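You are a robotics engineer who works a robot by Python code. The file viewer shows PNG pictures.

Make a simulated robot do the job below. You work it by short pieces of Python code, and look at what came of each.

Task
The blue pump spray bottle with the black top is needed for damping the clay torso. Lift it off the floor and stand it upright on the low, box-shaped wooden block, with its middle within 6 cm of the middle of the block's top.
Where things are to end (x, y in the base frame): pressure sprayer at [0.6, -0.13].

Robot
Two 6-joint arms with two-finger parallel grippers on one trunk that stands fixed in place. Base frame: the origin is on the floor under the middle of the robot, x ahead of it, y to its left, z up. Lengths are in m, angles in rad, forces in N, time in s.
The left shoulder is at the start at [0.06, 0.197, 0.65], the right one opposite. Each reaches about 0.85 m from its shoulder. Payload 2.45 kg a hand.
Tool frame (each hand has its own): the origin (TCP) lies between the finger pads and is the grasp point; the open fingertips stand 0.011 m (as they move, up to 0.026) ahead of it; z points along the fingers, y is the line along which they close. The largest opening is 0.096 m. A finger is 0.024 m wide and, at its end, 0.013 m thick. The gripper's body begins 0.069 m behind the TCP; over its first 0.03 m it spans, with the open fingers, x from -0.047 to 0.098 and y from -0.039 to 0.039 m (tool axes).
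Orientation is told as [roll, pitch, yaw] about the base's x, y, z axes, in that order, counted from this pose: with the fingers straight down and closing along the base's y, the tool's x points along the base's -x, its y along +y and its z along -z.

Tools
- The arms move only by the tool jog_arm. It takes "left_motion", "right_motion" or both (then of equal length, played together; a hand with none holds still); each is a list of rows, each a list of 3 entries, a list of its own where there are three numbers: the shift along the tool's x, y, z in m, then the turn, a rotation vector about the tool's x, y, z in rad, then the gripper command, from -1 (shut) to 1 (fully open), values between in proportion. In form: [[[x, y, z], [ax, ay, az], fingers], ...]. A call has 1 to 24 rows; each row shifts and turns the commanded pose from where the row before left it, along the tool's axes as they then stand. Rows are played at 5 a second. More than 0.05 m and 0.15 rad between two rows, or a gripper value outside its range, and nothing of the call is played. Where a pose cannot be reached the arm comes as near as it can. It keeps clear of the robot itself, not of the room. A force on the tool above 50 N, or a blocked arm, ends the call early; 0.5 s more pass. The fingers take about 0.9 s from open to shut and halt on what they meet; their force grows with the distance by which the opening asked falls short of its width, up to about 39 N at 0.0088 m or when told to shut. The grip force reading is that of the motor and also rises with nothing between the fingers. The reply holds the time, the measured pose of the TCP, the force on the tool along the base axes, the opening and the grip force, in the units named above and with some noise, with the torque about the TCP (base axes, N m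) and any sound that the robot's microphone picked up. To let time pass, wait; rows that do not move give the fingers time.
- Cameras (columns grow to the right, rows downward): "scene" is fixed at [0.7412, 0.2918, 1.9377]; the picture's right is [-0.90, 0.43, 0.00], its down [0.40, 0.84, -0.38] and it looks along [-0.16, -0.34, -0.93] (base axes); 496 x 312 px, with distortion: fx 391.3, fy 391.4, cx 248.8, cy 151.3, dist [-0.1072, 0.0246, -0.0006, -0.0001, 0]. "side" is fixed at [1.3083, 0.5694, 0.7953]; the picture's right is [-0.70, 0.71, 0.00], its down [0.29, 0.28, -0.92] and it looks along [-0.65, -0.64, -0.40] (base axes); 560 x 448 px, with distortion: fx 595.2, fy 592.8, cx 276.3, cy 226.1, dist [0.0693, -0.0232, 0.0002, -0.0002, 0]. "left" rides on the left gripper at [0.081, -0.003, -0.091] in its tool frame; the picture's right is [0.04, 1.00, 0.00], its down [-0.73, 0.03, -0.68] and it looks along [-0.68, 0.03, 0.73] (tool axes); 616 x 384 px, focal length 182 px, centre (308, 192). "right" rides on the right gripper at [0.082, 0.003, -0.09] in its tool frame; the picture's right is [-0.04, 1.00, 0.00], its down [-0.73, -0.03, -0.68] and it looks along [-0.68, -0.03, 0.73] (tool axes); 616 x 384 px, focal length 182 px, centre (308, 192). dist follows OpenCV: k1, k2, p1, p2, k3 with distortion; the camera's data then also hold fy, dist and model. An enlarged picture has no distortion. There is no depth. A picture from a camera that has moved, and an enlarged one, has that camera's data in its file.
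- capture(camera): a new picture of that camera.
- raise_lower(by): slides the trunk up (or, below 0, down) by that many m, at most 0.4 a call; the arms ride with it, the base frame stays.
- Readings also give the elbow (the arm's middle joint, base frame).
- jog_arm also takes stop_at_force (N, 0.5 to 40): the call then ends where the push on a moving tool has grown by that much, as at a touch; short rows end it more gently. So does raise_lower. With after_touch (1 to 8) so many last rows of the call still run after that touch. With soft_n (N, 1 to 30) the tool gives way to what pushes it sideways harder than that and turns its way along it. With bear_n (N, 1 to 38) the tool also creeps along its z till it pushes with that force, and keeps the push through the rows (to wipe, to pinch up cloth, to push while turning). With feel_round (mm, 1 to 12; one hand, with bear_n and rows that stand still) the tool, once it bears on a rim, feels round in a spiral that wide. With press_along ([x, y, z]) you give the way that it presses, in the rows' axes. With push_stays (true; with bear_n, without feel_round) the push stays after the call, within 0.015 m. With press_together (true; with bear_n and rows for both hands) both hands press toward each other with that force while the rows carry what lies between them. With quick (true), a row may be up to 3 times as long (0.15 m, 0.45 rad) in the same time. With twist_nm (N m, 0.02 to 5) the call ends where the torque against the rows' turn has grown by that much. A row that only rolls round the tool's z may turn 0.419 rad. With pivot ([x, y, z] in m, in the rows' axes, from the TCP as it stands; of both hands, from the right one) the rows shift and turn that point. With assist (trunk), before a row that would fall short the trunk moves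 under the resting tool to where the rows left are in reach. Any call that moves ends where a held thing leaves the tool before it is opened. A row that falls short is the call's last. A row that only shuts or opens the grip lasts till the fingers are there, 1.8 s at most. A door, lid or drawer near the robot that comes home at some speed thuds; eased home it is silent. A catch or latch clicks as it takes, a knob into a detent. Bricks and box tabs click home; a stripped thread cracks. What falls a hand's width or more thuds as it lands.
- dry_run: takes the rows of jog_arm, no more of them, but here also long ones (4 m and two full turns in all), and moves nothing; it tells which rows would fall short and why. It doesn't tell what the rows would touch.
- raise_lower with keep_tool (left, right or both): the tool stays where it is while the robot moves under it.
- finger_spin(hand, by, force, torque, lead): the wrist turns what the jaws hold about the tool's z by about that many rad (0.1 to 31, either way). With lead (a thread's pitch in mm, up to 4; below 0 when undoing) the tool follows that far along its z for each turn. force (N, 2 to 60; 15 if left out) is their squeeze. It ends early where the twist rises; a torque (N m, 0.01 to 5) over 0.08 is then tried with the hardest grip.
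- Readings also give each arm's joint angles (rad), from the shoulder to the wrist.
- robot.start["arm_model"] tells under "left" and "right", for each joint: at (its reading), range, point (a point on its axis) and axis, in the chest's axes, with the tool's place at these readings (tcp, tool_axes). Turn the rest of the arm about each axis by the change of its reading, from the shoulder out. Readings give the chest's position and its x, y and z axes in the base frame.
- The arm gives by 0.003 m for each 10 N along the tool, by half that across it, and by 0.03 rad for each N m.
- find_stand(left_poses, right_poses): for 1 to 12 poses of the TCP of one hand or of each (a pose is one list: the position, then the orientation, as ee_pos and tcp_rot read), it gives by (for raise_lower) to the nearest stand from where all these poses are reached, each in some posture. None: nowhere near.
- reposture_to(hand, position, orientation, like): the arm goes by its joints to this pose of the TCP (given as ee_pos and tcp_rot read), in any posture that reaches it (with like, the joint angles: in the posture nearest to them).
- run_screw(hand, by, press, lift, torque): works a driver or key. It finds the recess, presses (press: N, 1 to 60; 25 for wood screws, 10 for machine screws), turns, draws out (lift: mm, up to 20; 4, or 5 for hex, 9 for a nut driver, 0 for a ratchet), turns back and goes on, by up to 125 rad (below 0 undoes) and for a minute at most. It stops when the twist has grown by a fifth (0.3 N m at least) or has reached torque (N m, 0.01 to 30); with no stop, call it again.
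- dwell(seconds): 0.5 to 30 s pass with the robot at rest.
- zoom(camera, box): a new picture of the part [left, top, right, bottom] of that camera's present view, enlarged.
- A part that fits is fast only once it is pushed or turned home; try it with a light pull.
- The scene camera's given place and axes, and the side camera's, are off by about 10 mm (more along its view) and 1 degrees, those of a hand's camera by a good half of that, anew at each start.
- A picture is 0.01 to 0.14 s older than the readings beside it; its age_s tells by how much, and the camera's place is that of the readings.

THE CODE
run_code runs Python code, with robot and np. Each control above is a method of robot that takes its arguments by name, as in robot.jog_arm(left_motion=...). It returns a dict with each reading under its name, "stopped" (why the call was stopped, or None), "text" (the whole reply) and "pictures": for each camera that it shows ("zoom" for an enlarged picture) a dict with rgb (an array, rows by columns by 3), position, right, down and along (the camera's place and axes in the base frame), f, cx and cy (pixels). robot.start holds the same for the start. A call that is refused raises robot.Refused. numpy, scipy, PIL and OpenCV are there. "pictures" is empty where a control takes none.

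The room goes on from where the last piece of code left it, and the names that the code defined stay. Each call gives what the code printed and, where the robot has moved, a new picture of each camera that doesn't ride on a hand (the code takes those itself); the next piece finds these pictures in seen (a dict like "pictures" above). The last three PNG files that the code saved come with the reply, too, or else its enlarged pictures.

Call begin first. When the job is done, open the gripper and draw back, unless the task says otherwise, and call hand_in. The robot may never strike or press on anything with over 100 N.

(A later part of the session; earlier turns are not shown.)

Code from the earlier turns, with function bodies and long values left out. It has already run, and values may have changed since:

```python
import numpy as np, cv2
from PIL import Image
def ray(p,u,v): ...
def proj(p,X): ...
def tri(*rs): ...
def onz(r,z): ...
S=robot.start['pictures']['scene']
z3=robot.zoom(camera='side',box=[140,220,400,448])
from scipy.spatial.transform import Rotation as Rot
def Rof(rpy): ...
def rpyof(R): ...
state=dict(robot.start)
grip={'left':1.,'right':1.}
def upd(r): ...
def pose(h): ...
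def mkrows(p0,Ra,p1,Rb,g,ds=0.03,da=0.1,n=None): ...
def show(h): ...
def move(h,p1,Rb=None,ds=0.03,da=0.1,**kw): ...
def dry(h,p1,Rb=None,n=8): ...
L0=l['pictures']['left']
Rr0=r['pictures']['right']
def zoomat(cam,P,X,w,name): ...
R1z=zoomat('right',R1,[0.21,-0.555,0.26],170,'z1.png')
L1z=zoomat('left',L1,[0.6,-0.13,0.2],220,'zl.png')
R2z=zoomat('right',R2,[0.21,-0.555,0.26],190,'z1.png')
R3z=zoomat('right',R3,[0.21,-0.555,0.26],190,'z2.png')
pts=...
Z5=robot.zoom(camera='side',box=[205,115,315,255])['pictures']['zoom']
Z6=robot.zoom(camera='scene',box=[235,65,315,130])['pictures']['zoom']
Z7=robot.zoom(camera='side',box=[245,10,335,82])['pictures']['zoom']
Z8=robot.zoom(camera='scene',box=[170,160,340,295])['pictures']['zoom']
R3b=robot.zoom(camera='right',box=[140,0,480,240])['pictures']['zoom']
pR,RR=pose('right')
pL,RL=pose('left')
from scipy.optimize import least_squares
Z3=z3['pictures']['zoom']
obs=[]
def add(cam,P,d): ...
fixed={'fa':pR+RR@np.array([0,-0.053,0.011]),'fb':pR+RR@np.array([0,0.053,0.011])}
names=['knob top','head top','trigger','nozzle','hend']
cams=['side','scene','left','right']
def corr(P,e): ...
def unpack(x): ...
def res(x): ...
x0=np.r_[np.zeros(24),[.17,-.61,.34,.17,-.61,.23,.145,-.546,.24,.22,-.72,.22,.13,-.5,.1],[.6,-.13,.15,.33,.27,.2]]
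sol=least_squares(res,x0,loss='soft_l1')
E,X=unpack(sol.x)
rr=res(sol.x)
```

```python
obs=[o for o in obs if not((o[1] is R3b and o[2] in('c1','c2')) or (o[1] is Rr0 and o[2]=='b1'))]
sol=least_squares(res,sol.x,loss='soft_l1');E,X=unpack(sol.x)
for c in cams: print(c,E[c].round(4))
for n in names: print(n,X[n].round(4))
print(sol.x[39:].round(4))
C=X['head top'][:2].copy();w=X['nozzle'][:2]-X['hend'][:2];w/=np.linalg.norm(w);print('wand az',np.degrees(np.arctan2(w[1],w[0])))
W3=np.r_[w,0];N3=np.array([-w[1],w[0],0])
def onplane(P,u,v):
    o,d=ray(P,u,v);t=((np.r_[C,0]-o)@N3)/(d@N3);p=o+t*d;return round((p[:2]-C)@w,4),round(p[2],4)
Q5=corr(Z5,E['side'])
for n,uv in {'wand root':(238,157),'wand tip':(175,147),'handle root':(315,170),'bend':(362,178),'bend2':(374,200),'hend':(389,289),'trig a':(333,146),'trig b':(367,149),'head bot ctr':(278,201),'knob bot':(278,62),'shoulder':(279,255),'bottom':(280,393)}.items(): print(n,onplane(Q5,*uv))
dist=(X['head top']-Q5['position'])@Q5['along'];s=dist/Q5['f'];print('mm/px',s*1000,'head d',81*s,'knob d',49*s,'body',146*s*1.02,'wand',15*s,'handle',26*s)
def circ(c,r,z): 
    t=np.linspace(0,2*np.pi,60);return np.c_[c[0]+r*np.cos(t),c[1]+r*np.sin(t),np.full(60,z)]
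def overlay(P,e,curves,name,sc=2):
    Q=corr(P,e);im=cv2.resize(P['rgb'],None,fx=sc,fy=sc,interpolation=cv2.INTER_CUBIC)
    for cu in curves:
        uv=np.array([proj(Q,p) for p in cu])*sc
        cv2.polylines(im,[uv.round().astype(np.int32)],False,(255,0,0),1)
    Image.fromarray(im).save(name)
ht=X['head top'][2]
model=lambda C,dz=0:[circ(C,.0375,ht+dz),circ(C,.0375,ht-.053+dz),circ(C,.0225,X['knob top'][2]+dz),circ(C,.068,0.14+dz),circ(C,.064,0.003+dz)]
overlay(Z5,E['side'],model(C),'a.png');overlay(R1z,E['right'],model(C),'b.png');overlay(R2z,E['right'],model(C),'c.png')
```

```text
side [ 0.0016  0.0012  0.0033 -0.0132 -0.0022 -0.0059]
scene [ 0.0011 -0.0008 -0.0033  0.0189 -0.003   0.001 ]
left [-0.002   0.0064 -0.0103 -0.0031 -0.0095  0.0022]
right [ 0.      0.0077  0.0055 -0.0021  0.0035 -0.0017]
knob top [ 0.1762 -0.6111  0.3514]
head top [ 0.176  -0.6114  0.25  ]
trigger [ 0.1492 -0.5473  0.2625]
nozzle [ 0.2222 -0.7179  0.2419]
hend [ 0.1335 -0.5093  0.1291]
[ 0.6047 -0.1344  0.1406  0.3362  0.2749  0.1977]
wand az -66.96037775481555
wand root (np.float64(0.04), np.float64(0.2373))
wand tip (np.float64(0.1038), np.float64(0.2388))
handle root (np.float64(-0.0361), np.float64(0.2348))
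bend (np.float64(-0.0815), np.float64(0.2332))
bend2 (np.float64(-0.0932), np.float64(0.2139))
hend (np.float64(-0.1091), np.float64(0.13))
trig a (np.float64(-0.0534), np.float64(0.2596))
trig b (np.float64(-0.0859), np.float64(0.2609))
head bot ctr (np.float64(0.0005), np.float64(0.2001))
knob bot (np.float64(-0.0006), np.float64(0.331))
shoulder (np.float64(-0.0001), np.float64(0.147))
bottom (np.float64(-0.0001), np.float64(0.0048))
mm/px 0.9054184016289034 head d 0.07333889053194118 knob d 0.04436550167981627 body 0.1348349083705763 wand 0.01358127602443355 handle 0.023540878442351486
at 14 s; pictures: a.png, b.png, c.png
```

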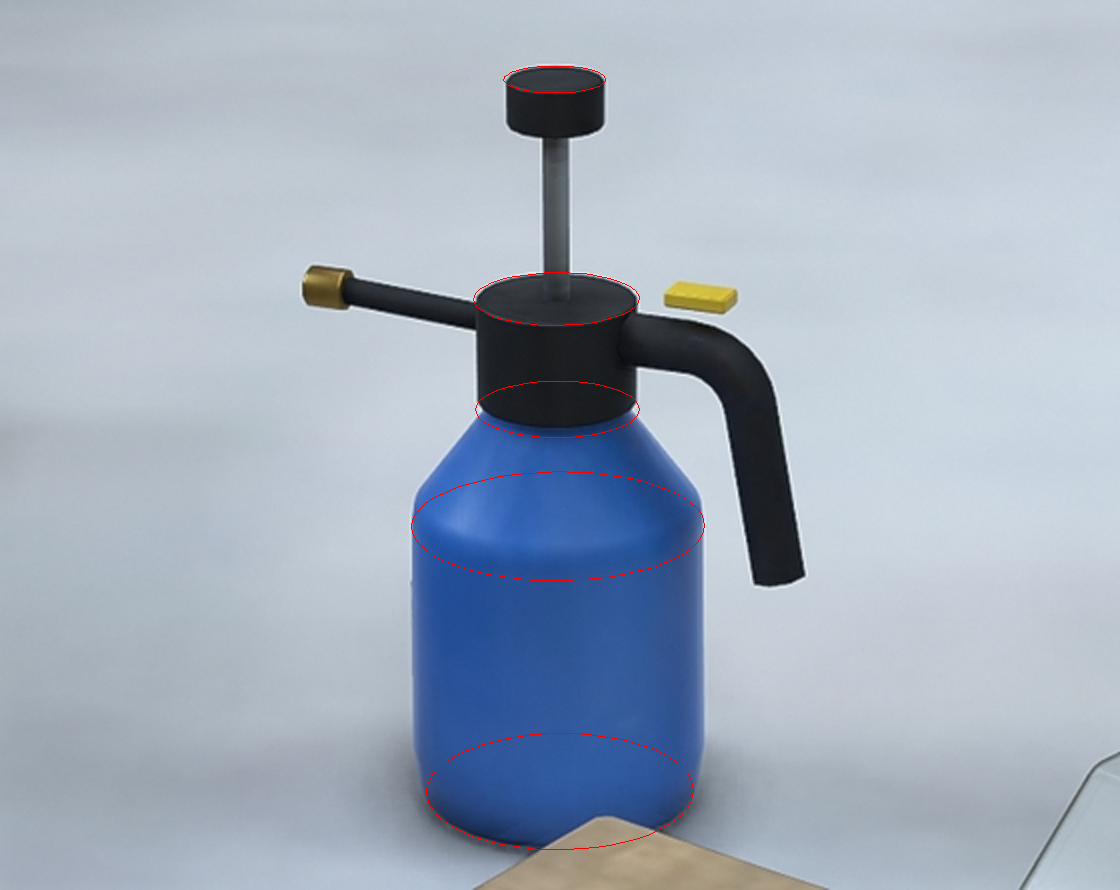

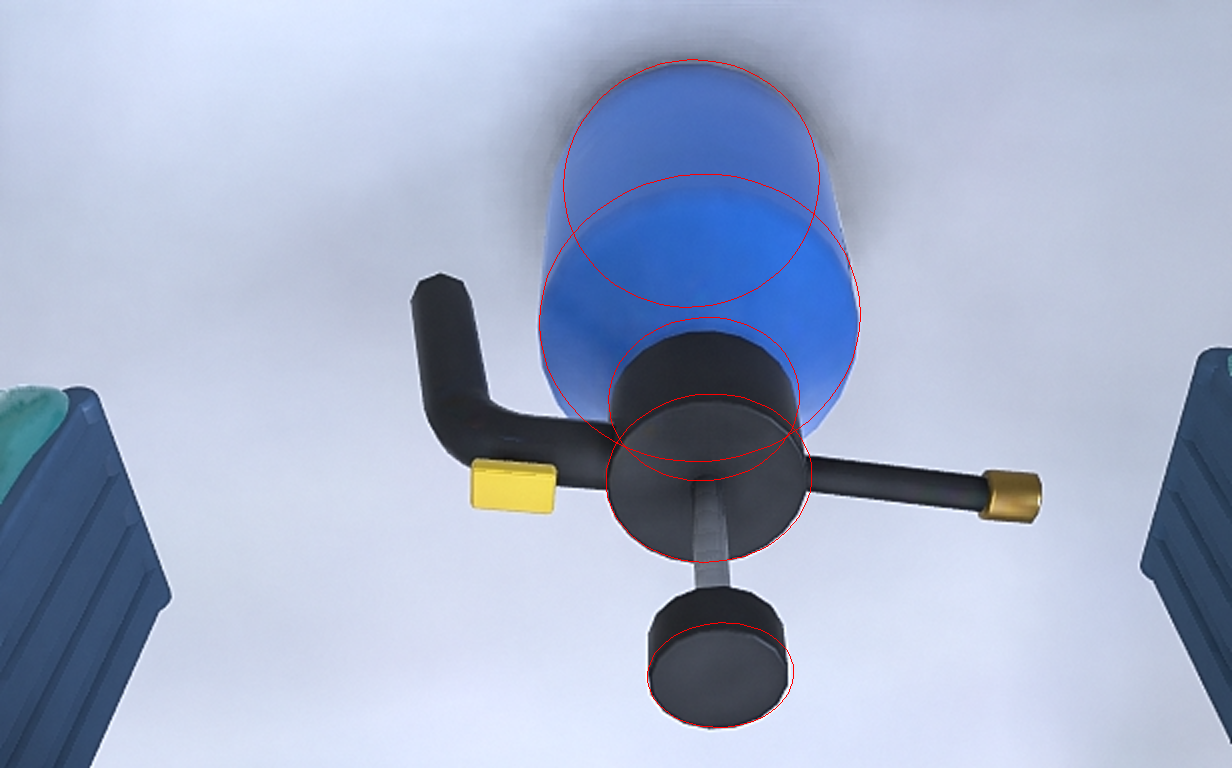

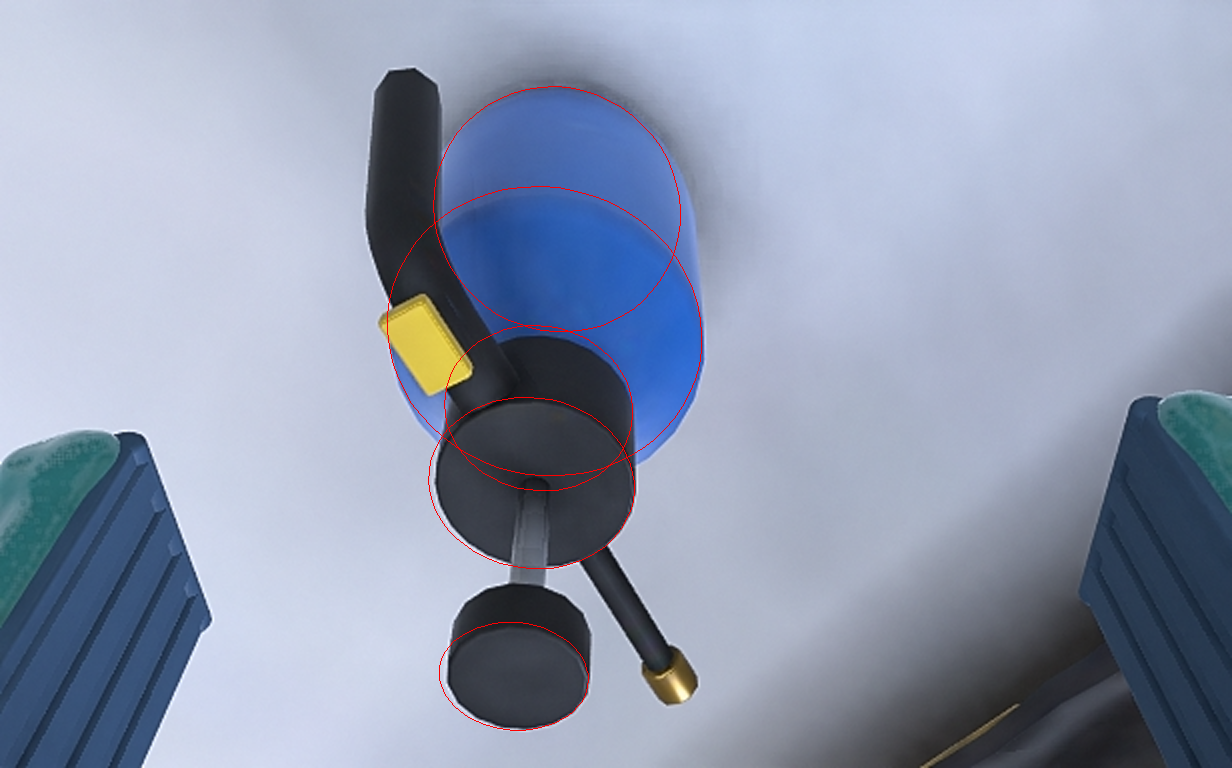

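```python
AM=robot.start['arm_model']['right']
def fk(q,cz):
    R=np.eye(3);t=np.zeros(3);P=[]
    for i in range(7):
        a=np.array(AM['axis'][i]);p=np.array(AM['point'][i]);P.append(R@p+t)
        if np.linalg.norm(a)<.5: continue
        Ri=Rot.from_rotvec(a/np.linalg.norm(a)*(q[i]-AM['at'][i])).as_matrix()
        t=R@(p-Ri@p)+t;R=R@Ri
    off=np.array([-0.0004,-0.0012,cz])
    return R@np.array(AM['tcp'])+t+off,R@np.array(AM['tool_axes']).T,np.array(P)+off
print(fk(state['right_joint angles'],state['chest position'][2])[:2],pose('right'),state['chest position'])
lo=np.array([r_[0] for r_ in AM['range']]);hi=np.array([r_[1] for r_ in AM['range']]);idx=[0,1,3,4,5,6]
def ik(p,R,cz,q0):
    def f(x):
        q=np.zeros(7);q[idx]=x;a,B,_=fk(q,cz);return np.r_[a-p,0.2*Rot.from_matrix(R.T@B).as_rotvec()]
    s=least_squares(f,np.clip(np.array(q0)[idx],lo[idx]+1e-3,hi[idx]-1e-3),bounds=(lo[idx],hi[idx]),max_nfev=60)
    q=np.zeros(7);q[idx]=s.x;return q,np.linalg.norm(s.fun)
# sprayer surface points (s along wand, n across, z), without the head
def tube(a,b,r,n=14):
    a=np.array(a,float);b=np.array(b,float);d=(b-a)/np.linalg.norm(b-a);u=np.array([0,1.,0]);v=np.cross(d,u)
    return np.array([a+(b-a)*t+r*(np.cos(k)*u+np.sin(k)*v) for t in np.linspace(0,1,n) for k in np.linspace(0,2*np.pi,16,endpoint=False)])
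parts={'wand':np.vstack([tube([.036,0,.237],[.105,0,.24],.007,24),tube([.105,0,.241],[.126,0,.242],.0105,6)]),
'knob':np.vstack([tube([0,0,.33],[0,0,.352],.022,5),tube([0,0,.25],[0,0,.33],.006)]),
'handle':np.vstack([tube([-.036,0,.235],[-.082,0,.233],.012),tube([-.092,0,.225],[-.11,0,.13],.012)]),
'trig':np.array([[s,n,z] for s in np.linspace(-.053,-.086,6) for n in(-.011,0,.011) for z in(.256,.264)]),
'cone':np.vstack([tube([0,0,z],[0,0,z+.0001],.034+(0.2-z)*.033/.05,1) for z in np.linspace(.15,.2,12)])}
Bm=np.array([W3,N3,[0,0,1]]).T
parts={k:v@Bm.T+np.r_[C,0] for k,v in parts.items()}
def sdbox(P,lo_,hi_):
    c=(np.array(lo_)+hi_)/2;h=(np.array(hi_)-lo_)/2;q=np.abs(P-c)-h
    return np.linalg.norm(np.maximum(q,0),axis=1)+np.minimum(q.max(1),0)
def sdgrip(P,g):
    f=(0.048-g)*0.6;A=P.copy();A[:,1]=np.abs(A[:,1])
    d=[sdbox(A,[-.012,g,-.033+f],[.012,g+.013,.011+f]),sdbox(A,[-.017,g+.003,-.047+f],[.017,g+.022,-.028+f]),
       sdbox(P,[-.029,-.039,-.2],[.029,.039,-.069]),sdbox(P,[-.047,-.02,-.2],[0,.02,-.072]),sdbox(P,[.062,-.02,-.13],[.099,.02,-.075]),sdbox(P,[0,-.015,-.15],[.08,.015,-.108]),sdbox(P,[-.042,-.042,-.25],[.042,.042,-.11])]
    for t in np.linspace(0,1,5):
        y=(g+.008)*(1-t)+.024*t;z=(-.042+f)*(1-t)-.069*t;d.append(sdbox(A,[-.012,y-.008,z-.006],[.012,y+.008,z+.006]))
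    return np.min(d,0)
def gpose(az,th,z,back,camdown=True):
    o=np.array([np.cos(az),np.sin(az),0]);zt=-(o*np.sin(th)+np.array([0,0,np.cos(th)]))
    xt=o*np.cos(th)-np.array([0,0,np.sin(th)])
    if not camdown: xt=-xt
    return np.r_[C,z]-back*zt,np.array([xt,np.cross(zt,xt),zt]).T
def clear(p,R,gs=(.048,.036)):
    return {k:round(min(sdgrip((v-p)@R,g).min() for g in gs),4) for k,v in parts.items()}
waz=np.arctan2(w[1],w[0]);out=[]
for ph in range(-180,180,5):
  for th in range(35,95,5):
    for z in(.215,.222,.229,.236):
      for cd in(True,False):
        p,R=gpose(waz+np.radians(ph),np.radians(th),z,0.004,cd);c=clear(p,R);out.append((min(c.values()),ph,th,z,cd,c))
out.sort(key=lambda o:-o[0])
for o in out[:25]: print(o)
```

```text
(array([ 0.09827546, -0.57955626,  0.52073078]), array([[-0.98027871, -0.19761032, -0.00213145],
       [-0.1976155 ,  0.98027643,  0.00254863],
       [ 0.00158578,  0.00291992, -0.99999473]])) (array([ 0.0993, -0.5775,  0.5186]), array([[-0.98045411, -0.19670056, -0.00431525],
       [-0.19670723,  0.98046157,  0.00117409],
       [ 0.00399999,  0.00199998, -0.99999   ]])) [-0.0005, -0.0012, 0.6486]
(np.float64(0.0109), -25, 50, 0.236, True, {'wand': np.float64(0.0127), 'knob': np.float64(0.0109), 'handle': np.float64(0.0134), 'trig': np.float64(0.032), 'cone': np.float64(0.0179)})
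(np.float64(0.0109), 25, 50, 0.236, True, {'wand': np.float64(0.0127), 'knob': np.float64(0.0109), 'handle': np.float64(0.0134), 'trig': np.float64(0.032), 'cone': np.float64(0.0179)})
(np.float64(0.0099), -30, 50, 0.236, True, {'wand': np.float64(0.0099), 'knob': np.float64(0.011), 'handle': np.float64(0.0101), 'trig': np.float64(0.0295), 'cone': np.float64(0.0179)})
(np.float64(0.0099), 30, 50, 0.236, True, {'wand': np.float64(0.0099), 'knob': np.float64(0.011), 'handle': np.float64(0.0101), 'trig': np.float64(0.0295), 'cone': np.float64(0.0179)})
(np.float64(0.0089), -25, 45, 0.229, True, {'wand': np.float64(0.0103), 'knob': np.float64(0.0089), 'handle': np.float64(0.0145), 'trig': np.float64(0.0379), 'cone': np.float64(0.0107)})
(np.float64(0.0089), 25, 45, 0.229, True, {'wand': np.float64(0.0103), 'knob': np.float64(0.0089), 'handle': np.float64(0.0145), 'trig': np.float64(0.0379), 'cone': np.float64(0.0107)})
(np.float64(0.0081), -25, 55, 0.236, True, {'wand': np.float64(0.0081), 'knob': np.float64(0.0179), 'handle': np.float64(0.0137), 'trig': np.float64(0.0311), 'cone': np.float64(0.0184)})
(np.float64(0.0081), 25, 55, 0.236, True, {'wand': np.float64(0.0081), 'knob': np.float64(0.0179), 'handle': np.float64(0.0137), 'trig': np.float64(0.0311), 'cone': np.float64(0.0184)})
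(np.float64(0.008), -20, 55, 0.236, True, {'wand': np.float64(0.008), 'knob': np.float64(0.0179), 'handle': np.float64(0.0169), 'trig': np.float64(0.0339), 'cone': np.float64(0.0184)})
(np.float64(0.008), 20, 55, 0.236, True, {'wand': np.float64(0.008), 'knob': np.float64(0.0179), 'handle': np.float64(0.0169), 'trig': np.float64(0.0339), 'cone': np.float64(0.0184)})
(np.float64(0.0079), -30, 45, 0.229, True, {'wand': np.float64(0.0079), 'knob': np.float64(0.009), 'handle': np.float64(0.0114), 'trig': np.float64(0.0357), 'cone': np.float64(0.0111)})
(np.float64(0.0079), 30, 45, 0.229, True, {'wand': np.float64(0.0079), 'knob': np.float64(0.009), 'handle': np.float64(0.0114), 'trig': np.float64(0.0357), 'cone': np.float64(0.0111)})
(np.float64(0.0077), -25, 50, 0.229, True, {'wand': np.float64(0.0077), 'knob': np.float64(0.0162), 'handle': np.float64(0.0142), 'trig': np.float64(0.0368), 'cone': np.float64(0.011)})
(np.float64(0.0077), 25, 50, 0.229, True, {'wand': np.float64(0.0077), 'knob': np.float64(0.0162), 'handle': np.float64(0.0142), 'trig': np.float64(0.0368), 'cone': np.float64(0.011)})
(np.float64(0.0073), -20, 50, 0.229, True, {'wand': np.float64(0.0073), 'knob': np.float64(0.0162), 'handle': np.float64(0.0175), 'trig': np.float64(0.0392), 'cone': np.float64(0.011)})
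(np.float64(0.0073), 20, 50, 0.229, True, {'wand': np.float64(0.0073), 'knob': np.float64(0.0162), 'handle': np.float64(0.0175), 'trig': np.float64(0.0392), 'cone': np.float64(0.011)})
(np.float64(0.0069), -30, 55, 0.236, True, {'wand': np.float64(0.0069), 'knob': np.float64(0.018), 'handle': np.float64(0.0105), 'trig': np.float64(0.0285), 'cone': np.float64(0.0182)})
(np.float64(0.0069), 30, 55, 0.236, True, {'wand': np.float64(0.0069), 'knob': np.float64(0.018), 'handle': np.float64(0.0105), 'trig': np.float64(0.0285), 'cone': np.float64(0.0182)})
(np.float64(0.006), -35, 50, 0.236, True, {'wand': np.float64(0.006), 'knob': np.float64(0.0111), 'handle': np.float64(0.0069), 'trig': np.float64(0.0272), 'cone': np.float64(0.0181)})
(np.float64(0.006), -20, 45, 0.229, True, {'wand': np.float64(0.006), 'knob': np.float64(0.0089), 'handle': np.float64(0.0177), 'trig': np.float64(0.0404), 'cone': np.float64(0.0107)})
(np.float64(0.006), -20, 50, 0.236, True, {'wand': np.float64(0.006), 'knob': np.float64(0.0109), 'handle': np.float64(0.0167), 'trig': np.float64(0.0348), 'cone': np.float64(0.0179)})
(np.float64(0.006), 20, 45, 0.229, True, {'wand': np.float64(0.006), 'knob': np.float64(0.0089), 'handle': np.float64(0.0177), 'trig': np.float64(0.0404), 'cone': np.float64(0.0107)})
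(np.float64(0.006), 20, 50, 0.236, True, {'wand': np.float64(0.006), 'knob': np.float64(0.0109), 'handle': np.float64(0.0167), 'trig': np.float64(0.0348), 'cone': np.float64(0.0179)})
(np.float64(0.006), 35, 50, 0.236, True, {'wand': np.float64(0.006), 'knob': np.float64(0.0111), 'handle': np.float64(0.0069), 'trig': np.float64(0.0272), 'cone': np.float64(0.0181)})
(np.float64(0.0055), -30, 40, 0.222, True, {'wand': np.float64(0.0055), 'knob': np.float64(0.0057), 'handle': np.float64(0.0155), 'trig': np.float64(0.0408), 'cone': np.float64(0.006)})
at 14 s; pictures: none, as the robot has not moved
```

```python
for ph in(25,30,-25):
  for th in (46,50):
    for back in (0.003,0.05,0.10):
      p,R=gpose(waz+np.radians(ph),np.radians(th),.231,back)
      for cz in(.525,.56):
        best=[]
        for q0 in ([1.2,.9,0,.8,0,1.7,0],[1.2,.9,0,.8,0,1.7,2.5],[1.2,.9,0,.8,0,1.7,-2.5]):
            best.append(ik(p,R,cz,q0))
        q,e=min(best,key=lambda b:b[1]);print(ph,th,back,cz,q.round(2),round(e,4))
p,R=gpose(waz+np.radians(25),np.radians(48),.231,.003)
print(p,rpyof(R))
print(robot.find_stand(right_poses=[list(p)+list(rpyof(R))])['text'])
Sq=corr(S,E['scene'])
for uv in [(245,8),(232,40),(210,95),(196,155),(188,165),(127,132)]: print(uv,onz(ray(Sq,*uv),0.2),onz(ray(Sq,*uv),0.1))
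```

```text
25 46 0.003 0.525 [ 1.16  1.07  0.    0.9  -0.42  1.62  2.9 ] 0.0
25 46 0.003 0.56 [ 1.16  1.18  0.    0.81 -0.42  1.62  2.9 ] 0.0
25 46 0.05 0.525 [ 1.12  1.15  0.    0.61 -0.42  1.84  2.84] 0.0
25 46 0.05 0.56 [ 1.13  1.27  0.    0.46 -0.42  1.86  2.82] 0.0
25 46 0.1 0.525 [ 1.09  1.22  0.    0.32 -0.44  2.01  2.77] 0.013
25 46 0.1 0.56 [ 1.1   1.31  0.    0.23 -0.44  1.99  2.77] 0.0159
25 50 0.003 0.525 [ 1.15  1.15  0.    0.77 -0.43  1.74  2.88] 0.0
25 50 0.003 0.56 [ 1.16  1.27  0.    0.64 -0.44  1.76  2.87] 0.0
25 50 0.05 0.525 [ 1.12  1.29  0.    0.35 -0.46  2.01  2.78] 0.003
25 50 0.05 0.56 [ 1.13  1.39  0.    0.23 -0.47  2.    2.77] 0.0077
25 50 0.1 0.525 [ 1.08  1.22  0.    0.34 -0.46  2.01  2.78] 0.0254
25 50 0.1 0.56 [ 1.09  1.33  0.    0.23 -0.47  2.01  2.77] 0.0283
30 46 0.003 0.525 [ 1.13  1.06  0.    0.96 -0.47  1.58  2.87] 0.0
30 46 0.003 0.56 [ 1.14  1.15  0.    0.87 -0.47  1.57  2.87] 0.0
30 46 0.05 0.525 [ 1.1   1.11  0.    0.71 -0.46  1.77  2.81] 0.0
30 46 0.05 0.56 [ 1.11  1.21  0.    0.6  -0.47  1.77  2.8 ] 0.0
30 46 0.1 0.525 [ 1.06  1.23  0.    0.32 -0.49  2.01  2.72] 0.0073
30 46 0.1 0.56 [ 1.07  1.32  0.    0.23 -0.49  1.99  2.71] 0.0102
30 50 0.003 0.525 [ 1.13  1.12  0.    0.84 -0.49  1.7   2.85] 0.0
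30 50 0.003 0.56 [ 1.14  1.23  0.    0.73 -0.49  1.7   2.84] 0.0
30 50 0.05 0.525 [ 1.09  1.24  0.    0.46 -0.5   1.94  2.76] 0.0
30 50 0.05 0.56 [ 1.1   1.4   0.    0.23 -0.52  1.99  2.71] 0.0026
30 50 0.1 0.525 [ 1.05  1.23  0.    0.34 -0.52  2.01  2.72] 0.0193
30 50 0.1 0.56 [ 1.06  1.34  0.    0.23 -0.52  2.    2.71] 0.0224
-25 46 0.003 0.525 [ 1.38  1.11  0.    0.77  0.11  1.71 -2.93] 0.0
-25 46 0.003 0.56 [ 1.39  1.22  0.    0.65  0.1   1.72 -2.94] 0.0
-25 46 0.05 0.525 [ 1.39  1.25  0.    0.31  0.11  2.01 -2.91] 0.0028
-25 46 0.05 0.56 [ 1.4   1.34  0.    0.23  0.11  1.99 -2.91] 0.0074
-25 46 0.1 0.525 [ 1.4   1.18  0.    0.31  0.11  2.01 -2.91] 0.0253
-25 46 0.1 0.56 [ 1.4   1.26  0.    0.23  0.11  1.99 -2.91] 0.0279
-25 50 0.003 0.525 [ 1.39  1.21  0.    0.59  0.12  1.86 -2.93] 0.0
-25 50 0.003 0.56 [ 1.39  1.4   0.    0.29  0.12  1.97 -2.92] 0.0
-25 50 0.05 0.525 [ 1.4   1.25  0.    0.34  0.13  2.01 -2.91] 0.0143
-25 50 0.05 0.56 [ 1.4   1.35  0.    0.23  0.13  2.01 -2.91] 0.0187
-25 50 0.1 0.525 [ 1.41  1.18  0.    0.33  0.13  2.01 -2.91] 0.0383
-25 50 0.1 0.56 [ 1.41  1.28  0.    0.23  0.13  2.01 -2.91] 0.0411
[ 0.17762125 -0.61293592  0.23300739] [ 0.         -0.83775804  2.40924591]
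by: None
(245, 8) [ 0.0534 -1.2104  0.2   ] [ 0.014  -1.2967  0.1   ]
(232, 40) [ 0.2191 -1.0287  0.2   ] [ 0.1892 -1.1046  0.1   ]
(210, 95) [ 0.4694 -0.7536  0.2   ] [ 0.4539 -0.8137  0.1   ]
(196, 155) [ 0.6632 -0.4737  0.2   ] [ 0.6588 -0.5177  0.1   ]
(188, 165) [ 0.7178 -0.4424  0.2   ] [ 0.7165 -0.4846  0.1   ]
(127, 132) [ 0.9291 -0.7389  0.2   ] [ 0.9399 -0.7981  0.1   ]
at 14 s; pictures: scene, side
```

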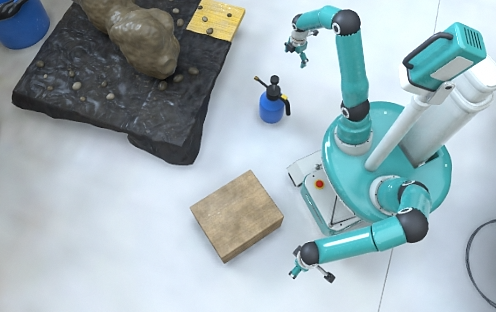

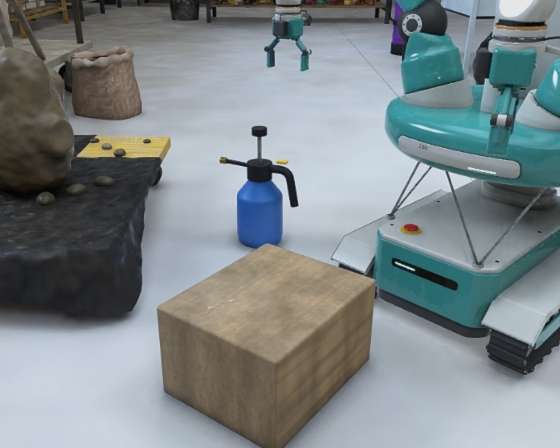

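```python
for ph in(25,30,35,45):
  for th in (35,42,48):
    p,R=gpose(waz+np.radians(ph),np.radians(th),.231,.003)
    print(ph,th,robot.find_stand(right_poses=[list(p)+list(rpyof(R))])['text'])
def pathrows(h,wps,n=4):
    p0,Ra=pose(h);rows=[]
    for p1,Rb in wps:
        rows+=mkrows(p0,Ra,np.array(p1,float),Rb,grip[h],n=n);p0,Ra=np.array(p1,float),Rb
    return rows
p,R=gpose(waz+np.radians(27),np.radians(47),.231,.003)
wps=[([.25,-.6,.52],Rof([0,0,-1.8])),([.3,-.65,.5],Rof([0,0,-3.6])),(p-0.08*R[:,2],R),(p,R)]
print(robot.dry_run(right_motion=pathrows('right',wps))['text'])
```

```text
25 35 by: -0.1
25 42 by: -0.1
25 48 by: None
30 35 by: -0.1
30 42 by: -0.1
30 48 by: None
35 35 by: -0.1
35 42 by: -0.1
35 48 by: -0.1
45 35 by: -0.1
45 42 by: -0.1
45 48 by: -0.1
right hand would fall short: row 12, 13, 14, 15, 16 (row 12: the arm is stretched; short by 0.045 m and 0.175 rad; the last pose is in reach with the trunk moved by -0.05 m; with assist the robot looks for a place from which the rows are in reach)
at 14 s; pictures: scene, side
```

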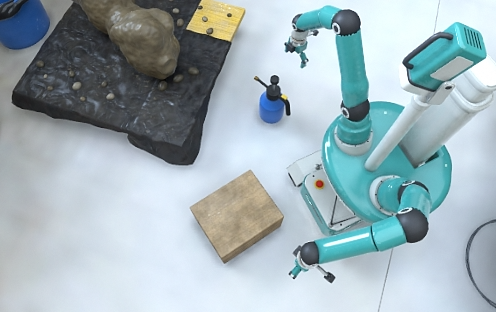

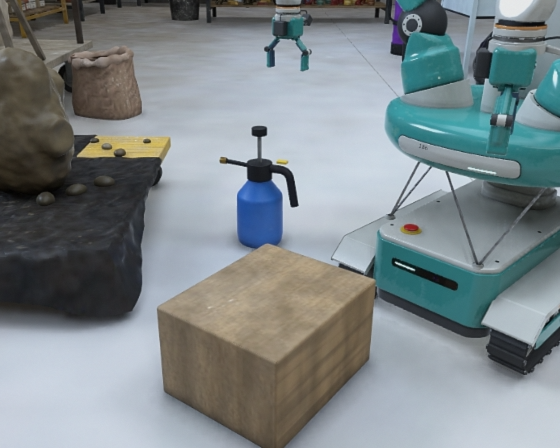

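```python
parts['head']=np.vstack([tube([0,0,.202],[0,0,.25],.036,8),tube([0,0,.25],[0,0,.2501],.02,1)])@Bm.T+np.r_[C,0]
PH=np.radians(27);AZ=waz+PH;o3=np.array([np.cos(AZ),np.sin(AZ),0])
def ap(d,z,th):
    _,R=gpose(AZ,np.radians(th),z,0);return np.r_[C,z]+d*o3,R
key=[(.11,.44,15),(.10,.33,22),(.075,.29,32),(.045,.268,42),(.02,.25,47),(.002,.233,48)]
q=[1.2,.9,0,.8,0,1.7,2.5]
for a,b in zip(key[:-1],key[1:]):
    for t in(0,.5,1) if b is key[-1] else (0,.5):
        k=np.array(a)*(1-t)+np.array(b)*t;p,R=ap(*k);q,e=ik(p,R,.53,q)
        print(k.round(3),q.round(2),round(e,4),{n:float(v) for n,v in clear(p,R,(.048,)).items()})
print('place')
Cb=np.array([0.603,-0.132])
for az in(-150,-130,-110,-90,-70,-50):
  for cz in(.6,.7,.8):
    _,R=gpose(np.radians(az),np.radians(48),0,0);p=np.r_[Cb,.198+.233]
    q1,e=ik(p,R,cz,q);q2,e2=ik(p-.1*R[:,2],R,cz,q1);print(az,cz,q1.round(2),round(e,4),q2.round(2),round(e2,4))
```

```text
[ 0.11  0.44 15.  ] [ 1.07  0.63  0.    0.91 -0.26  1.54  2.81] 0.0 {'wand': 0.1739, 'knob': 0.117, 'handle': 0.2266, 'trig': 0.2181, 'cone': 0.2437, 'head': 0.1958}
[ 0.105  0.385 18.5  ] [ 1.08  0.72  0.    0.93 -0.28  1.49  2.82] 0.0 {'wand': 0.1183, 'knob': 0.0843, 'handle': 0.1811, 'trig': 0.1755, 'cone': 0.1909, 'head': 0.1444}
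[ 0.1   0.33 22.  ] [ 1.09  0.84  0.    0.9  -0.3   1.46  2.84] 0.0 {'wand': 0.063, 'knob': 0.0756, 'handle': 0.1412, 'trig': 0.1413, 'cone': 0.1396, 'head': 0.0964}
[ 0.088  0.31  27.   ] [ 1.1   0.91  0.    0.85 -0.33  1.53  2.84] 0.0 {'wand': 0.0432, 'knob': 0.069, 'handle': 0.1205, 'trig': 0.1222, 'cone': 0.1176, 'head': 0.0753}
[ 0.075  0.29  32.   ] [ 1.1   0.99  0.    0.78 -0.36  1.6   2.84] 0.0 {'wand': 0.0265, 'knob': 0.0567, 'handle': 0.1007, 'trig': 0.1048, 'cone': 0.0948, 'head': 0.0546}
[ 0.06   0.279 37.   ] [ 1.11  1.04  0.    0.74 -0.38  1.66  2.84] 0.0 {'wand': 0.0211, 'knob': 0.0457, 'handle': 0.0833, 'trig': 0.0882, 'cone': 0.0776, 'head': 0.0399}
[ 0.045  0.268 42.   ] [ 1.11  1.1   0.    0.7  -0.41  1.73  2.84] 0.0 {'wand': 0.0187, 'knob': 0.0363, 'handle': 0.0663, 'trig': 0.0724, 'cone': 0.0614, 'head': 0.0266}
[3.20e-02 2.59e-01 4.45e+01] [ 1.12  1.11  0.    0.73 -0.42  1.73  2.85] 0.0 {'wand': 0.0202, 'knob': 0.0276, 'handle': 0.0525, 'trig': 0.0603, 'cone': 0.0494, 'head': 0.0173}
[2.0e-02 2.5e-01 4.7e+01] [ 1.13  1.13  0.    0.75 -0.44  1.74  2.86] 0.0 {'wand': 0.0214, 'knob': 0.0188, 'handle': 0.0396, 'trig': 0.0484, 'cone': 0.0384, 'head': 0.0122}
[1.10e-02 2.42e-01 4.75e+01] [ 1.14  1.12  0.    0.81 -0.44  1.7   2.87] 0.0 {'wand': 0.0196, 'knob': 0.0116, 'handle': 0.031, 'trig': 0.0417, 'cone': 0.0297, 'head': 0.0121}
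[2.00e-03 2.33e-01 4.80e+01] [ 1.15  1.12  0.    0.85 -0.45  1.66  2.88] 0.0 {'wand': 0.0117, 'knob': 0.0117, 'handle': 0.0244, 'trig': 0.038, 'cone': 0.0219, 'head': 0.0121}
place
-150 0.6 [0.06 0.72 0.   1.98 2.61 0.3  3.  ] 0.0007 [0.08 0.42 0.   2.24 2.59 0.28 3.  ] 0.008
-150 0.7 [0.14 0.98 0.   1.9  2.67 0.47 2.85] 0.0 [0.2  0.69 0.   2.21 2.6  0.5  2.86] 0.0
-150 0.8 [0.22 1.25 0.   1.72 2.63 0.56 2.79] 0.0 [0.3  0.99 0.   2.09 2.62 0.66 2.72] 0.0
-130 0.6 [0.09 0.74 0.   1.98 2.29 0.35 3.  ] 0.039 [0.17 0.47 0.   2.19 2.23 0.35 3.  ] 0.0539
-130 0.7 [0.2  0.99 0.   1.84 2.18 0.44 3.  ] 0.0247 [0.29 0.72 0.   2.09 2.09 0.46 3.  ] 0.0322
-130 0.8 [0.28 1.25 0.   1.64 2.09 0.47 3.  ] 0.0176 [0.39 0.99 0.   1.91 1.98 0.51 3.  ] 0.0171
-110 0.6 [0.15 0.77 0.   1.96 1.95 0.43 3.  ] 0.0756 [0.25 0.54 0.   2.1  1.86 0.47 3.  ] 0.097
-110 0.7 [0.23 1.   0.   1.81 1.85 0.47 3.  ] 0.0597 [0.34 0.77 0.   1.98 1.76 0.5  3.  ] 0.0745
-110 0.8 [0.3  1.25 0.   1.6  1.77 0.48 3.  ] 0.0519 [0.41 1.02 0.   1.8  1.67 0.51 3.  ] 0.0598
-90 0.6 [0.2  0.8  0.   1.91 1.6  0.52 3.  ] 0.1101 [0.31 0.63 0.   1.96 1.51 0.59 3.  ] 0.1365
-90 0.7 [0.26 1.02 0.   1.76 1.52 0.52 3.  ] 0.0938 [0.36 0.84 0.   1.84 1.44 0.57 3.  ] 0.1151
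-90 0.8 [0.32 1.26 0.   1.56 1.46 0.51 3.  ] 0.0858 [0.41 1.06 0.   1.68 1.37 0.55 3.  ] 0.1013
-70 0.6 [0.24 0.84 0.   1.81 1.23 0.64 3.  ] 0.1409 [0.34 0.72 0.   1.74 1.14 0.76 3.  ] 0.1702
-70 0.7 [0.28 1.05 0.   1.67 1.18 0.6  3.  ] 0.125 [0.37 0.91 0.   1.65 1.09 0.71 3.  ] 0.1506
-70 0.8 [0.33 1.28 0.   1.48 1.12 0.57 3.  ] 0.1169 [0.41 1.12 0.   1.5  1.04 0.66 3.  ] 0.1379
-50 0.6 [0.26 0.92 0.   1.56 0.79 0.91 3.  ] 0.163 [0.31 0.89 0.   1.31 0.66 1.14 3.  ] 0.1911
-50 0.7 [0.29 1.11 0.   1.45 0.76 0.83 3.  ] 0.1485 [0.34 1.05 0.   1.26 0.64 1.04 3.  ] 0.1741
-50 0.8 [0.33 1.33 0.   1.28 0.71 0.77 3.  ] 0.1409 [0.37 1.24 0.   1.14 0.62 0.96 3.  ] 0.1633
at 14 s; pictures: none, as the robot has not moved
```

```python
for az in(70,85,100,115,130,150):
  for cz in(.6,.7,.8):
    _,R=gpose(np.radians(az),np.radians(48),0,0);p=np.r_[Cb,.198+.233]
    q1,e=ik(p,R,cz,[0,1,0,1.3,-1.2,1,2.8]);q2,e2=ik(p-.1*R[:,2],R,cz,q1);print(az,cz,q1.round(2),round(e,4),q2.round(2),round(e2,4))
print('carry')
q=[1.15,1.12,0,.85,-.45,1.66,2.88]
for t in np.linspace(0,1,9):
    xy=C*(1-t)+Cb*t;_,R=gpose(AZ*(1-t)+np.radians(110)*t,np.radians(48),0,0)
    q,e=ik(np.r_[xy,.233+.25],R,.75,q);print(round(t,2),xy.round(3),q.round(2),round(e,4),fk(q,.75)[2][[3,5]].round(2).tolist())
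```

```text
70 0.6 [-0.33  1.61  0.    0.23 -0.98  1.94  2.22] 0.0112 [-0.46  1.53  0.    0.23 -0.96  1.96  2.22] 0.0486
70 0.7 [-0.28  1.76  0.    0.23 -0.96  1.79  2.32] 0.0186 [-0.41  1.67  0.    0.23 -0.93  1.84  2.32] 0.0477
70 0.8 [-0.22  1.9   0.    0.23 -0.97  1.61  2.41] 0.0357 [-0.35  1.81  0.    0.23 -0.92  1.68  2.41] 0.0568
85 0.6 [-0.36  1.4   0.    0.74 -1.02  1.7   2.29] 0.0 [-0.5   1.56  0.    0.23 -1.03  1.94  2.05] 0.0133
85 0.7 [-0.3   1.64  0.    0.55 -1.04  1.63  2.31] 0.0 [-0.45  1.71  0.    0.23 -1.01  1.82  2.16] 0.0136
85 0.8 [-0.25  1.93  0.    0.23 -1.08  1.56  2.26] 0.0129 [-0.4   1.85  0.    0.23 -1.01  1.66  2.26] 0.0243
100 0.6 [-0.38  1.24  0.    1.12 -1.13  1.46  2.31] 0.0 [-0.54  1.25  0.    0.92 -1.03  1.65  2.21] 0.0
100 0.7 [-0.32  1.45  0.    1.02 -1.19  1.38  2.4 ] 0.0 [-0.48  1.42  0.    0.91 -1.06  1.54  2.33] 0.0
100 0.8 [-0.26  1.74  0.    0.72 -1.23  1.35  2.37] 0.0 [-0.43  1.67  0.    0.71 -1.1   1.48  2.35] 0.0
115 0.6 [-0.39  1.12  0.    1.4  -1.29  1.27  2.32] 0.0 [-0.57  1.05  0.    1.36 -1.14  1.4   2.27] 0.0
115 0.7 [-0.33  1.33  0.    1.32 -1.39  1.2   2.45] 0.0 [-0.51  1.24  0.    1.36 -1.22  1.3   2.42] 0.0
115 0.8 [-0.26  1.59  0.    1.1  -1.46  1.17  2.49] 0.0 [-0.45  1.47  0.    1.23 -1.3   1.24  2.52] 0.0
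130 0.6 [-0.38  1.02  0.    1.63 -1.5   1.09  2.34] 0.0 [-0.57  0.9   0.    1.69 -1.32  1.2   2.3 ] 0.0
130 0.7 [-0.31  1.24  0.    1.55 -1.64  1.07  2.51] 0.0 [-0.5   1.11  0.    1.69 -1.46  1.13  2.51] 0.0
130 0.8 [-0.23  1.5   0.    1.36 -1.75  1.05  2.59] 0.0 [-0.43  1.35  0.    1.58 -1.59  1.11  2.66] 0.0
150 0.6 [-0.32  0.9   0.    1.86 -1.85  0.9   2.37] 0.0 [-0.51  0.72  0.    2.04 -1.65  0.97  2.34] 0.0
150 0.7 [-0.24  1.15  0.    1.79 -2.05  0.94  2.58] 0.0 [-0.43  0.97  0.    2.03 -1.9   0.99  2.64] 0.0
150 0.8 [-0.16  1.41  0.    1.61 -2.19  0.97  2.68] 0.0 [-0.35  1.24  0.    1.92 -2.07  1.05  2.81] 0.0
carry
0.0 [ 0.176 -0.611] [ 1.14  1.03  0.    0.94 -0.44  1.67  2.88] 0.0 [[0.19, -0.51, 0.79], [0.3, -0.72, 0.63]]
0.12 [ 0.229 -0.552] [ 0.92  0.93  0.    1.3  -0.57  1.48  2.95] 0.0 [[0.23, -0.47, 0.83], [0.38, -0.61, 0.63]]
0.25 [ 0.283 -0.492] [ 0.7   0.91  0.    1.48 -0.69  1.4   3.  ] 0.0012 [[0.28, -0.43, 0.85], [0.45, -0.5, 0.63]]
0.38 [ 0.336 -0.432] [ 0.47  0.96  0.    1.56 -0.78  1.38  3.  ] 0.0049 [[0.32, -0.38, 0.86], [0.5, -0.39, 0.63]]
0.5 [ 0.389 -0.372] [ 0.24  1.03  0.    1.58 -0.88  1.38  3.  ] 0.0009 [[0.36, -0.32, 0.86], [0.52, -0.28, 0.63]]
0.62 [ 0.443 -0.312] [ 0.05  1.12  0.    1.54 -0.97  1.38  2.92] 0.0 [[0.38, -0.25, 0.85], [0.54, -0.18, 0.63]]
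0.75 [ 0.496 -0.252] [-0.11  1.2   0.    1.45 -1.08  1.38  2.79] 0.0 [[0.38, -0.19, 0.85], [0.55, -0.09, 0.63]]
0.88 [ 0.55  -0.192] [-0.24  1.29  0.    1.35 -1.19  1.34  2.62] 0.0 [[0.38, -0.14, 0.84], [0.55, -0.03, 0.63]]
1.0 [ 0.603 -0.132] [-0.33  1.36  0.    1.23 -1.31  1.26  2.43] 0.0 [[0.38, -0.11, 0.82], [0.55, 0.02, 0.63]]
at 14 s; pictures: none, as the robot has not moved
```

```python
move('left',[0.40,0.46,0.60],Rof([0,0,-1.0]),ds=0.04,da=0.12)
move('right',[.22,-.62,.57],Rof([0,0,-1.8]),ds=0.04,da=0.13)
p,R=ap(.11,.57,15)
move('right',p,R,ds=0.04,da=0.13)
r=upd(robot.raise_lower(by=-0.12));print(r['text'])
```

```text
left t 15.8 pos [0.3987, 0.4592, 0.5987] rot [0.01, -0.004, -1.002] F [0.0, 0.5, -0.4] T [0.01, -0.02, 0.02] gap 0.0956 gf 0.0 q [0.51, 0.213, 0.0, 1.723, -0.347, 1.045, -1.363] elbow [0.1525, 0.3567, 0.93] stopped None
right t 19.5 pos [0.2194, -0.6214, 0.57] rot [0.0, -0.006, -1.804] F [0.3, -1.2, 0.1] T [-0.01, 0.04, 0.0] gap 0.0958 gf 0.1 q [1.141, 0.194, 0.0, 1.648, -0.176, 0.984, 0.738] elbow [0.0989, -0.3922, 0.9217] stopped None
right t 23.1 pos [0.261, -0.6825, 0.5697] rot [-0.003, -0.266, 2.44] F [0.8, -0.8, -0.1] T [0.05, -0.05, 0.01] gap 0.0958 gf 0.0 q [1.068, 0.63, 0.0, 0.862, -0.26, 1.593, 2.798] elbow [0.1693, -0.4686, 0.8131] stopped None
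time_s: 25.1
left_ee_pos: [0.4005, 0.4591, 0.4798]
left_tcp_rot: [0.011, -0.001, -1.002]
left_wrist_force: [0.0, 0.2, -0.5]
left_ft_torque: [0.02, -0.01, -0.01]
left_finger_gap: 0.0956
left_grip_force: 0.0
left_joint angles: [0.504, 0.213, 0.0, 1.721, -0.351, 1.049, -1.356]
left_elbow: [0.1525, 0.3517, 0.8132]
right_ee_pos: [0.2616, -0.6818, 0.4517]
right_tcp_rot: [-0.003, -0.263, 2.445]
right_wrist_force: [0.1, 1.0, -1.3]
right_ft_torque: [0.0, 0.01, 0.02]
right_finger_gap: 0.0958
right_grip_force: 0.1
right_joint angles: [1.066, 0.625, 0.0, 0.873, -0.26, 1.587, 2.796]
right_elbow: [0.1652, -0.466, 0.699]
trunk travel left (down, up): [-0.005, 0.585]
chest position: [-0.0002, -0.0003, 0.5288]
chest axes: [[1.0, 0.0, -0.0004], [0.0, 1.0, 0.0], [0.0004, 0.0, 1.0]]
at 25 s; pictures: scene, side
```

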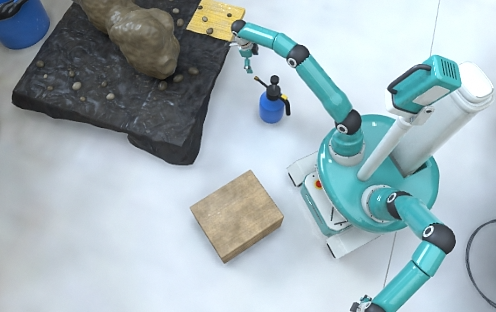

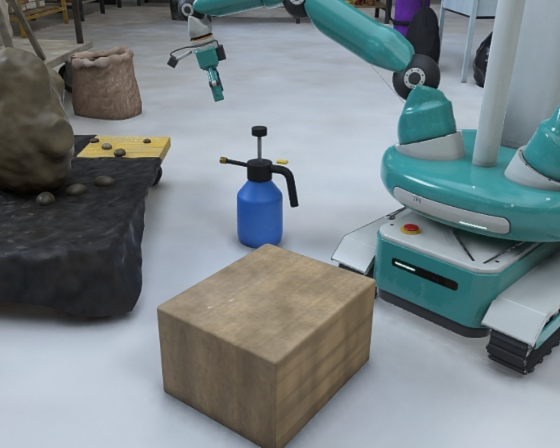

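```python
print(robot.dry_run(right_motion=pathrows('right',[ap(*k) for k in key[1:]],n=3))['text'])
move('right',*ap(*key[1]),ds=0.02,da=0.06)
move('right',*ap(*key[2]),ds=0.01,da=0.04,stop_at_force=5)
R4=robot.capture(camera='right')['pictures']['right']
def model2(C,dz=0):
    return [circ(C,.036,.25+dz),circ(C,.036,.202+dz),circ(C,.022,.351+dz),circ(C,.022,.33+dz),np.array([np.r_[C+w*.036,.237+dz],np.r_[C+w*.126,.242+dz]])]
overlay(R4,E['right'],model2(C),'a.png')
Z9=robot.zoom(camera='side',box=[160,70,320,200])['pictures']['zoom']
overlay(Z9,E['side'],model2(C),'b.png')
```

```text
every row is in reach
right t 27.0 pos [0.2519, -0.6757, 0.3282] rot [0.0, -0.38, 2.444] F [-0.4, 0.1, 1.3] T [0.01, -0.04, 0.03] gap 0.0958 gf 0.0 q [1.096, 0.833, 0.0, 0.901, -0.302, 1.461, 2.836] elbow [0.1851, -0.4908, 0.6349] stopped None
right t 29.4 pos [0.2335, -0.6608, 0.2905] rot [0.001, -0.564, 2.441] F [-0.7, -0.3, -1.1] T [0.0, -0.01, -0.01] gap 0.0958 gf 0.1 q [1.103, 0.988, 0.0, 0.764, -0.36, 1.616, 2.838] elbow [0.1928, -0.5008, 0.5847] stopped None
at 29 s; pictures: scene, side, a.png, b.png
```

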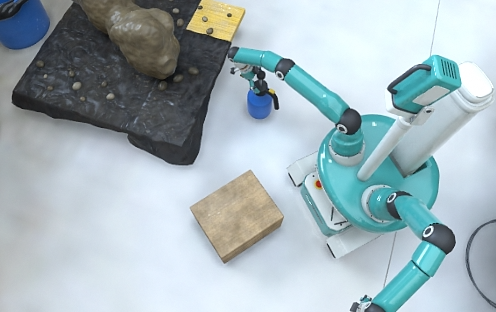

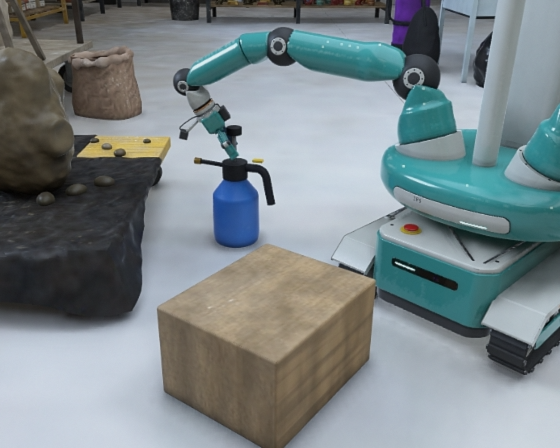

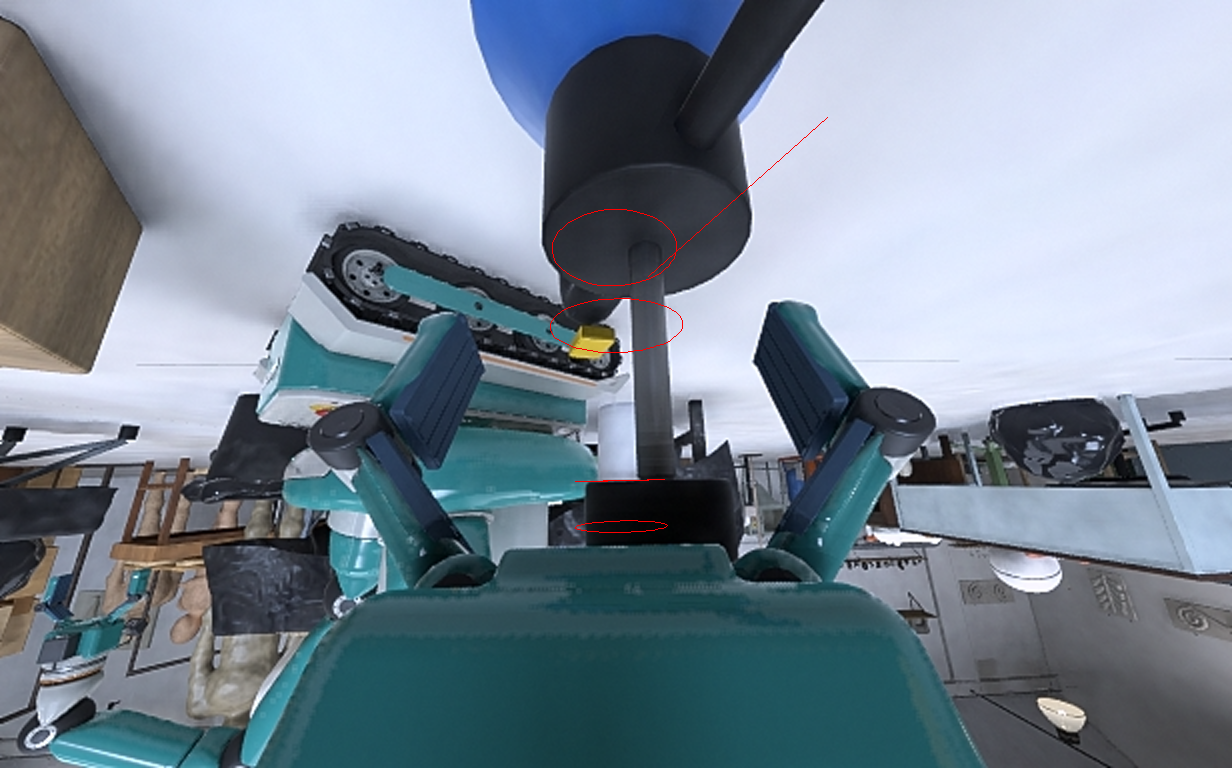

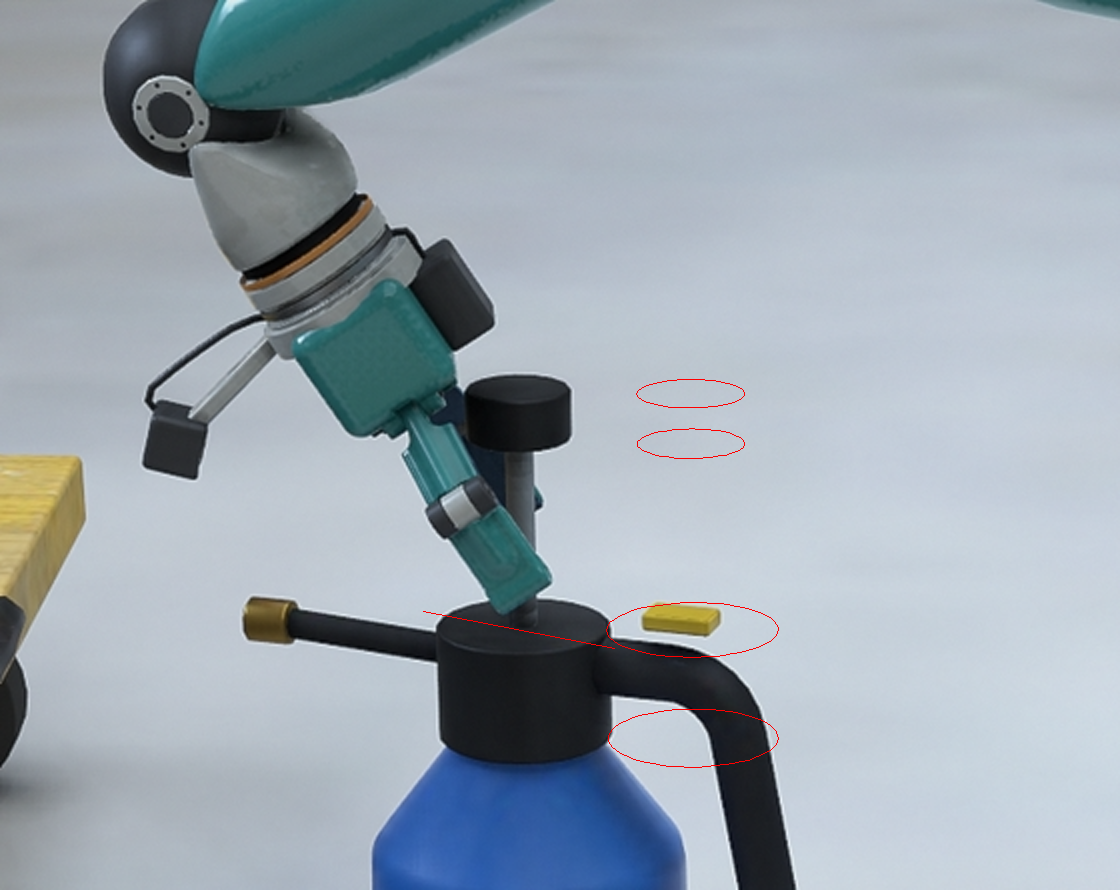

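```python
r=upd(robot.dwell(seconds=2));show('right')
R5=robot.capture(camera='right')['pictures']['right']
Z10=robot.zoom(camera='side',box=[160,105,315,255])['pictures']['zoom']
Z11=robot.zoom(camera='scene',box=[220,55,300,130])['pictures']['zoom']
print(np.abs(R5['rgb'].astype(float)-R4['rgb']).mean())
ra=ray(corr(R4,E['right']),646/2,250/2);rb=ray(corr(Z9,E['side']),523/2,624/2)
print(tri(ra,rb),onz(ra,.25),onz(rb,.25))
Image.fromarray(R5['rgb']).save('a.png');Image.fromarray(Z10['rgb']).save('b.png');Image.fromarray(Z11['rgb']).save('c.png')
```

```text
right t 31.4 pos [0.2335, -0.6608, 0.2901] rot [0.003, -0.564, 2.441] F [0.7, -0.5, -0.3] T [0.03, 0.03, 0.01] gap 0.0958 gf 0.0 q [1.103, 0.99, 0.0, 0.764, -0.36, 1.614, 2.838] elbow [0.1928, -0.5008, 0.5847] stopped None
6.668323863636363
(array([ 0.2215, -0.6667,  0.2497]), [0.0001, 0.0001]) [ 0.2221 -0.6671  0.25  ] [ 0.222  -0.6661  0.25  ]
at 31 s; pictures: scene, side, a.png, b.png, c.png
```

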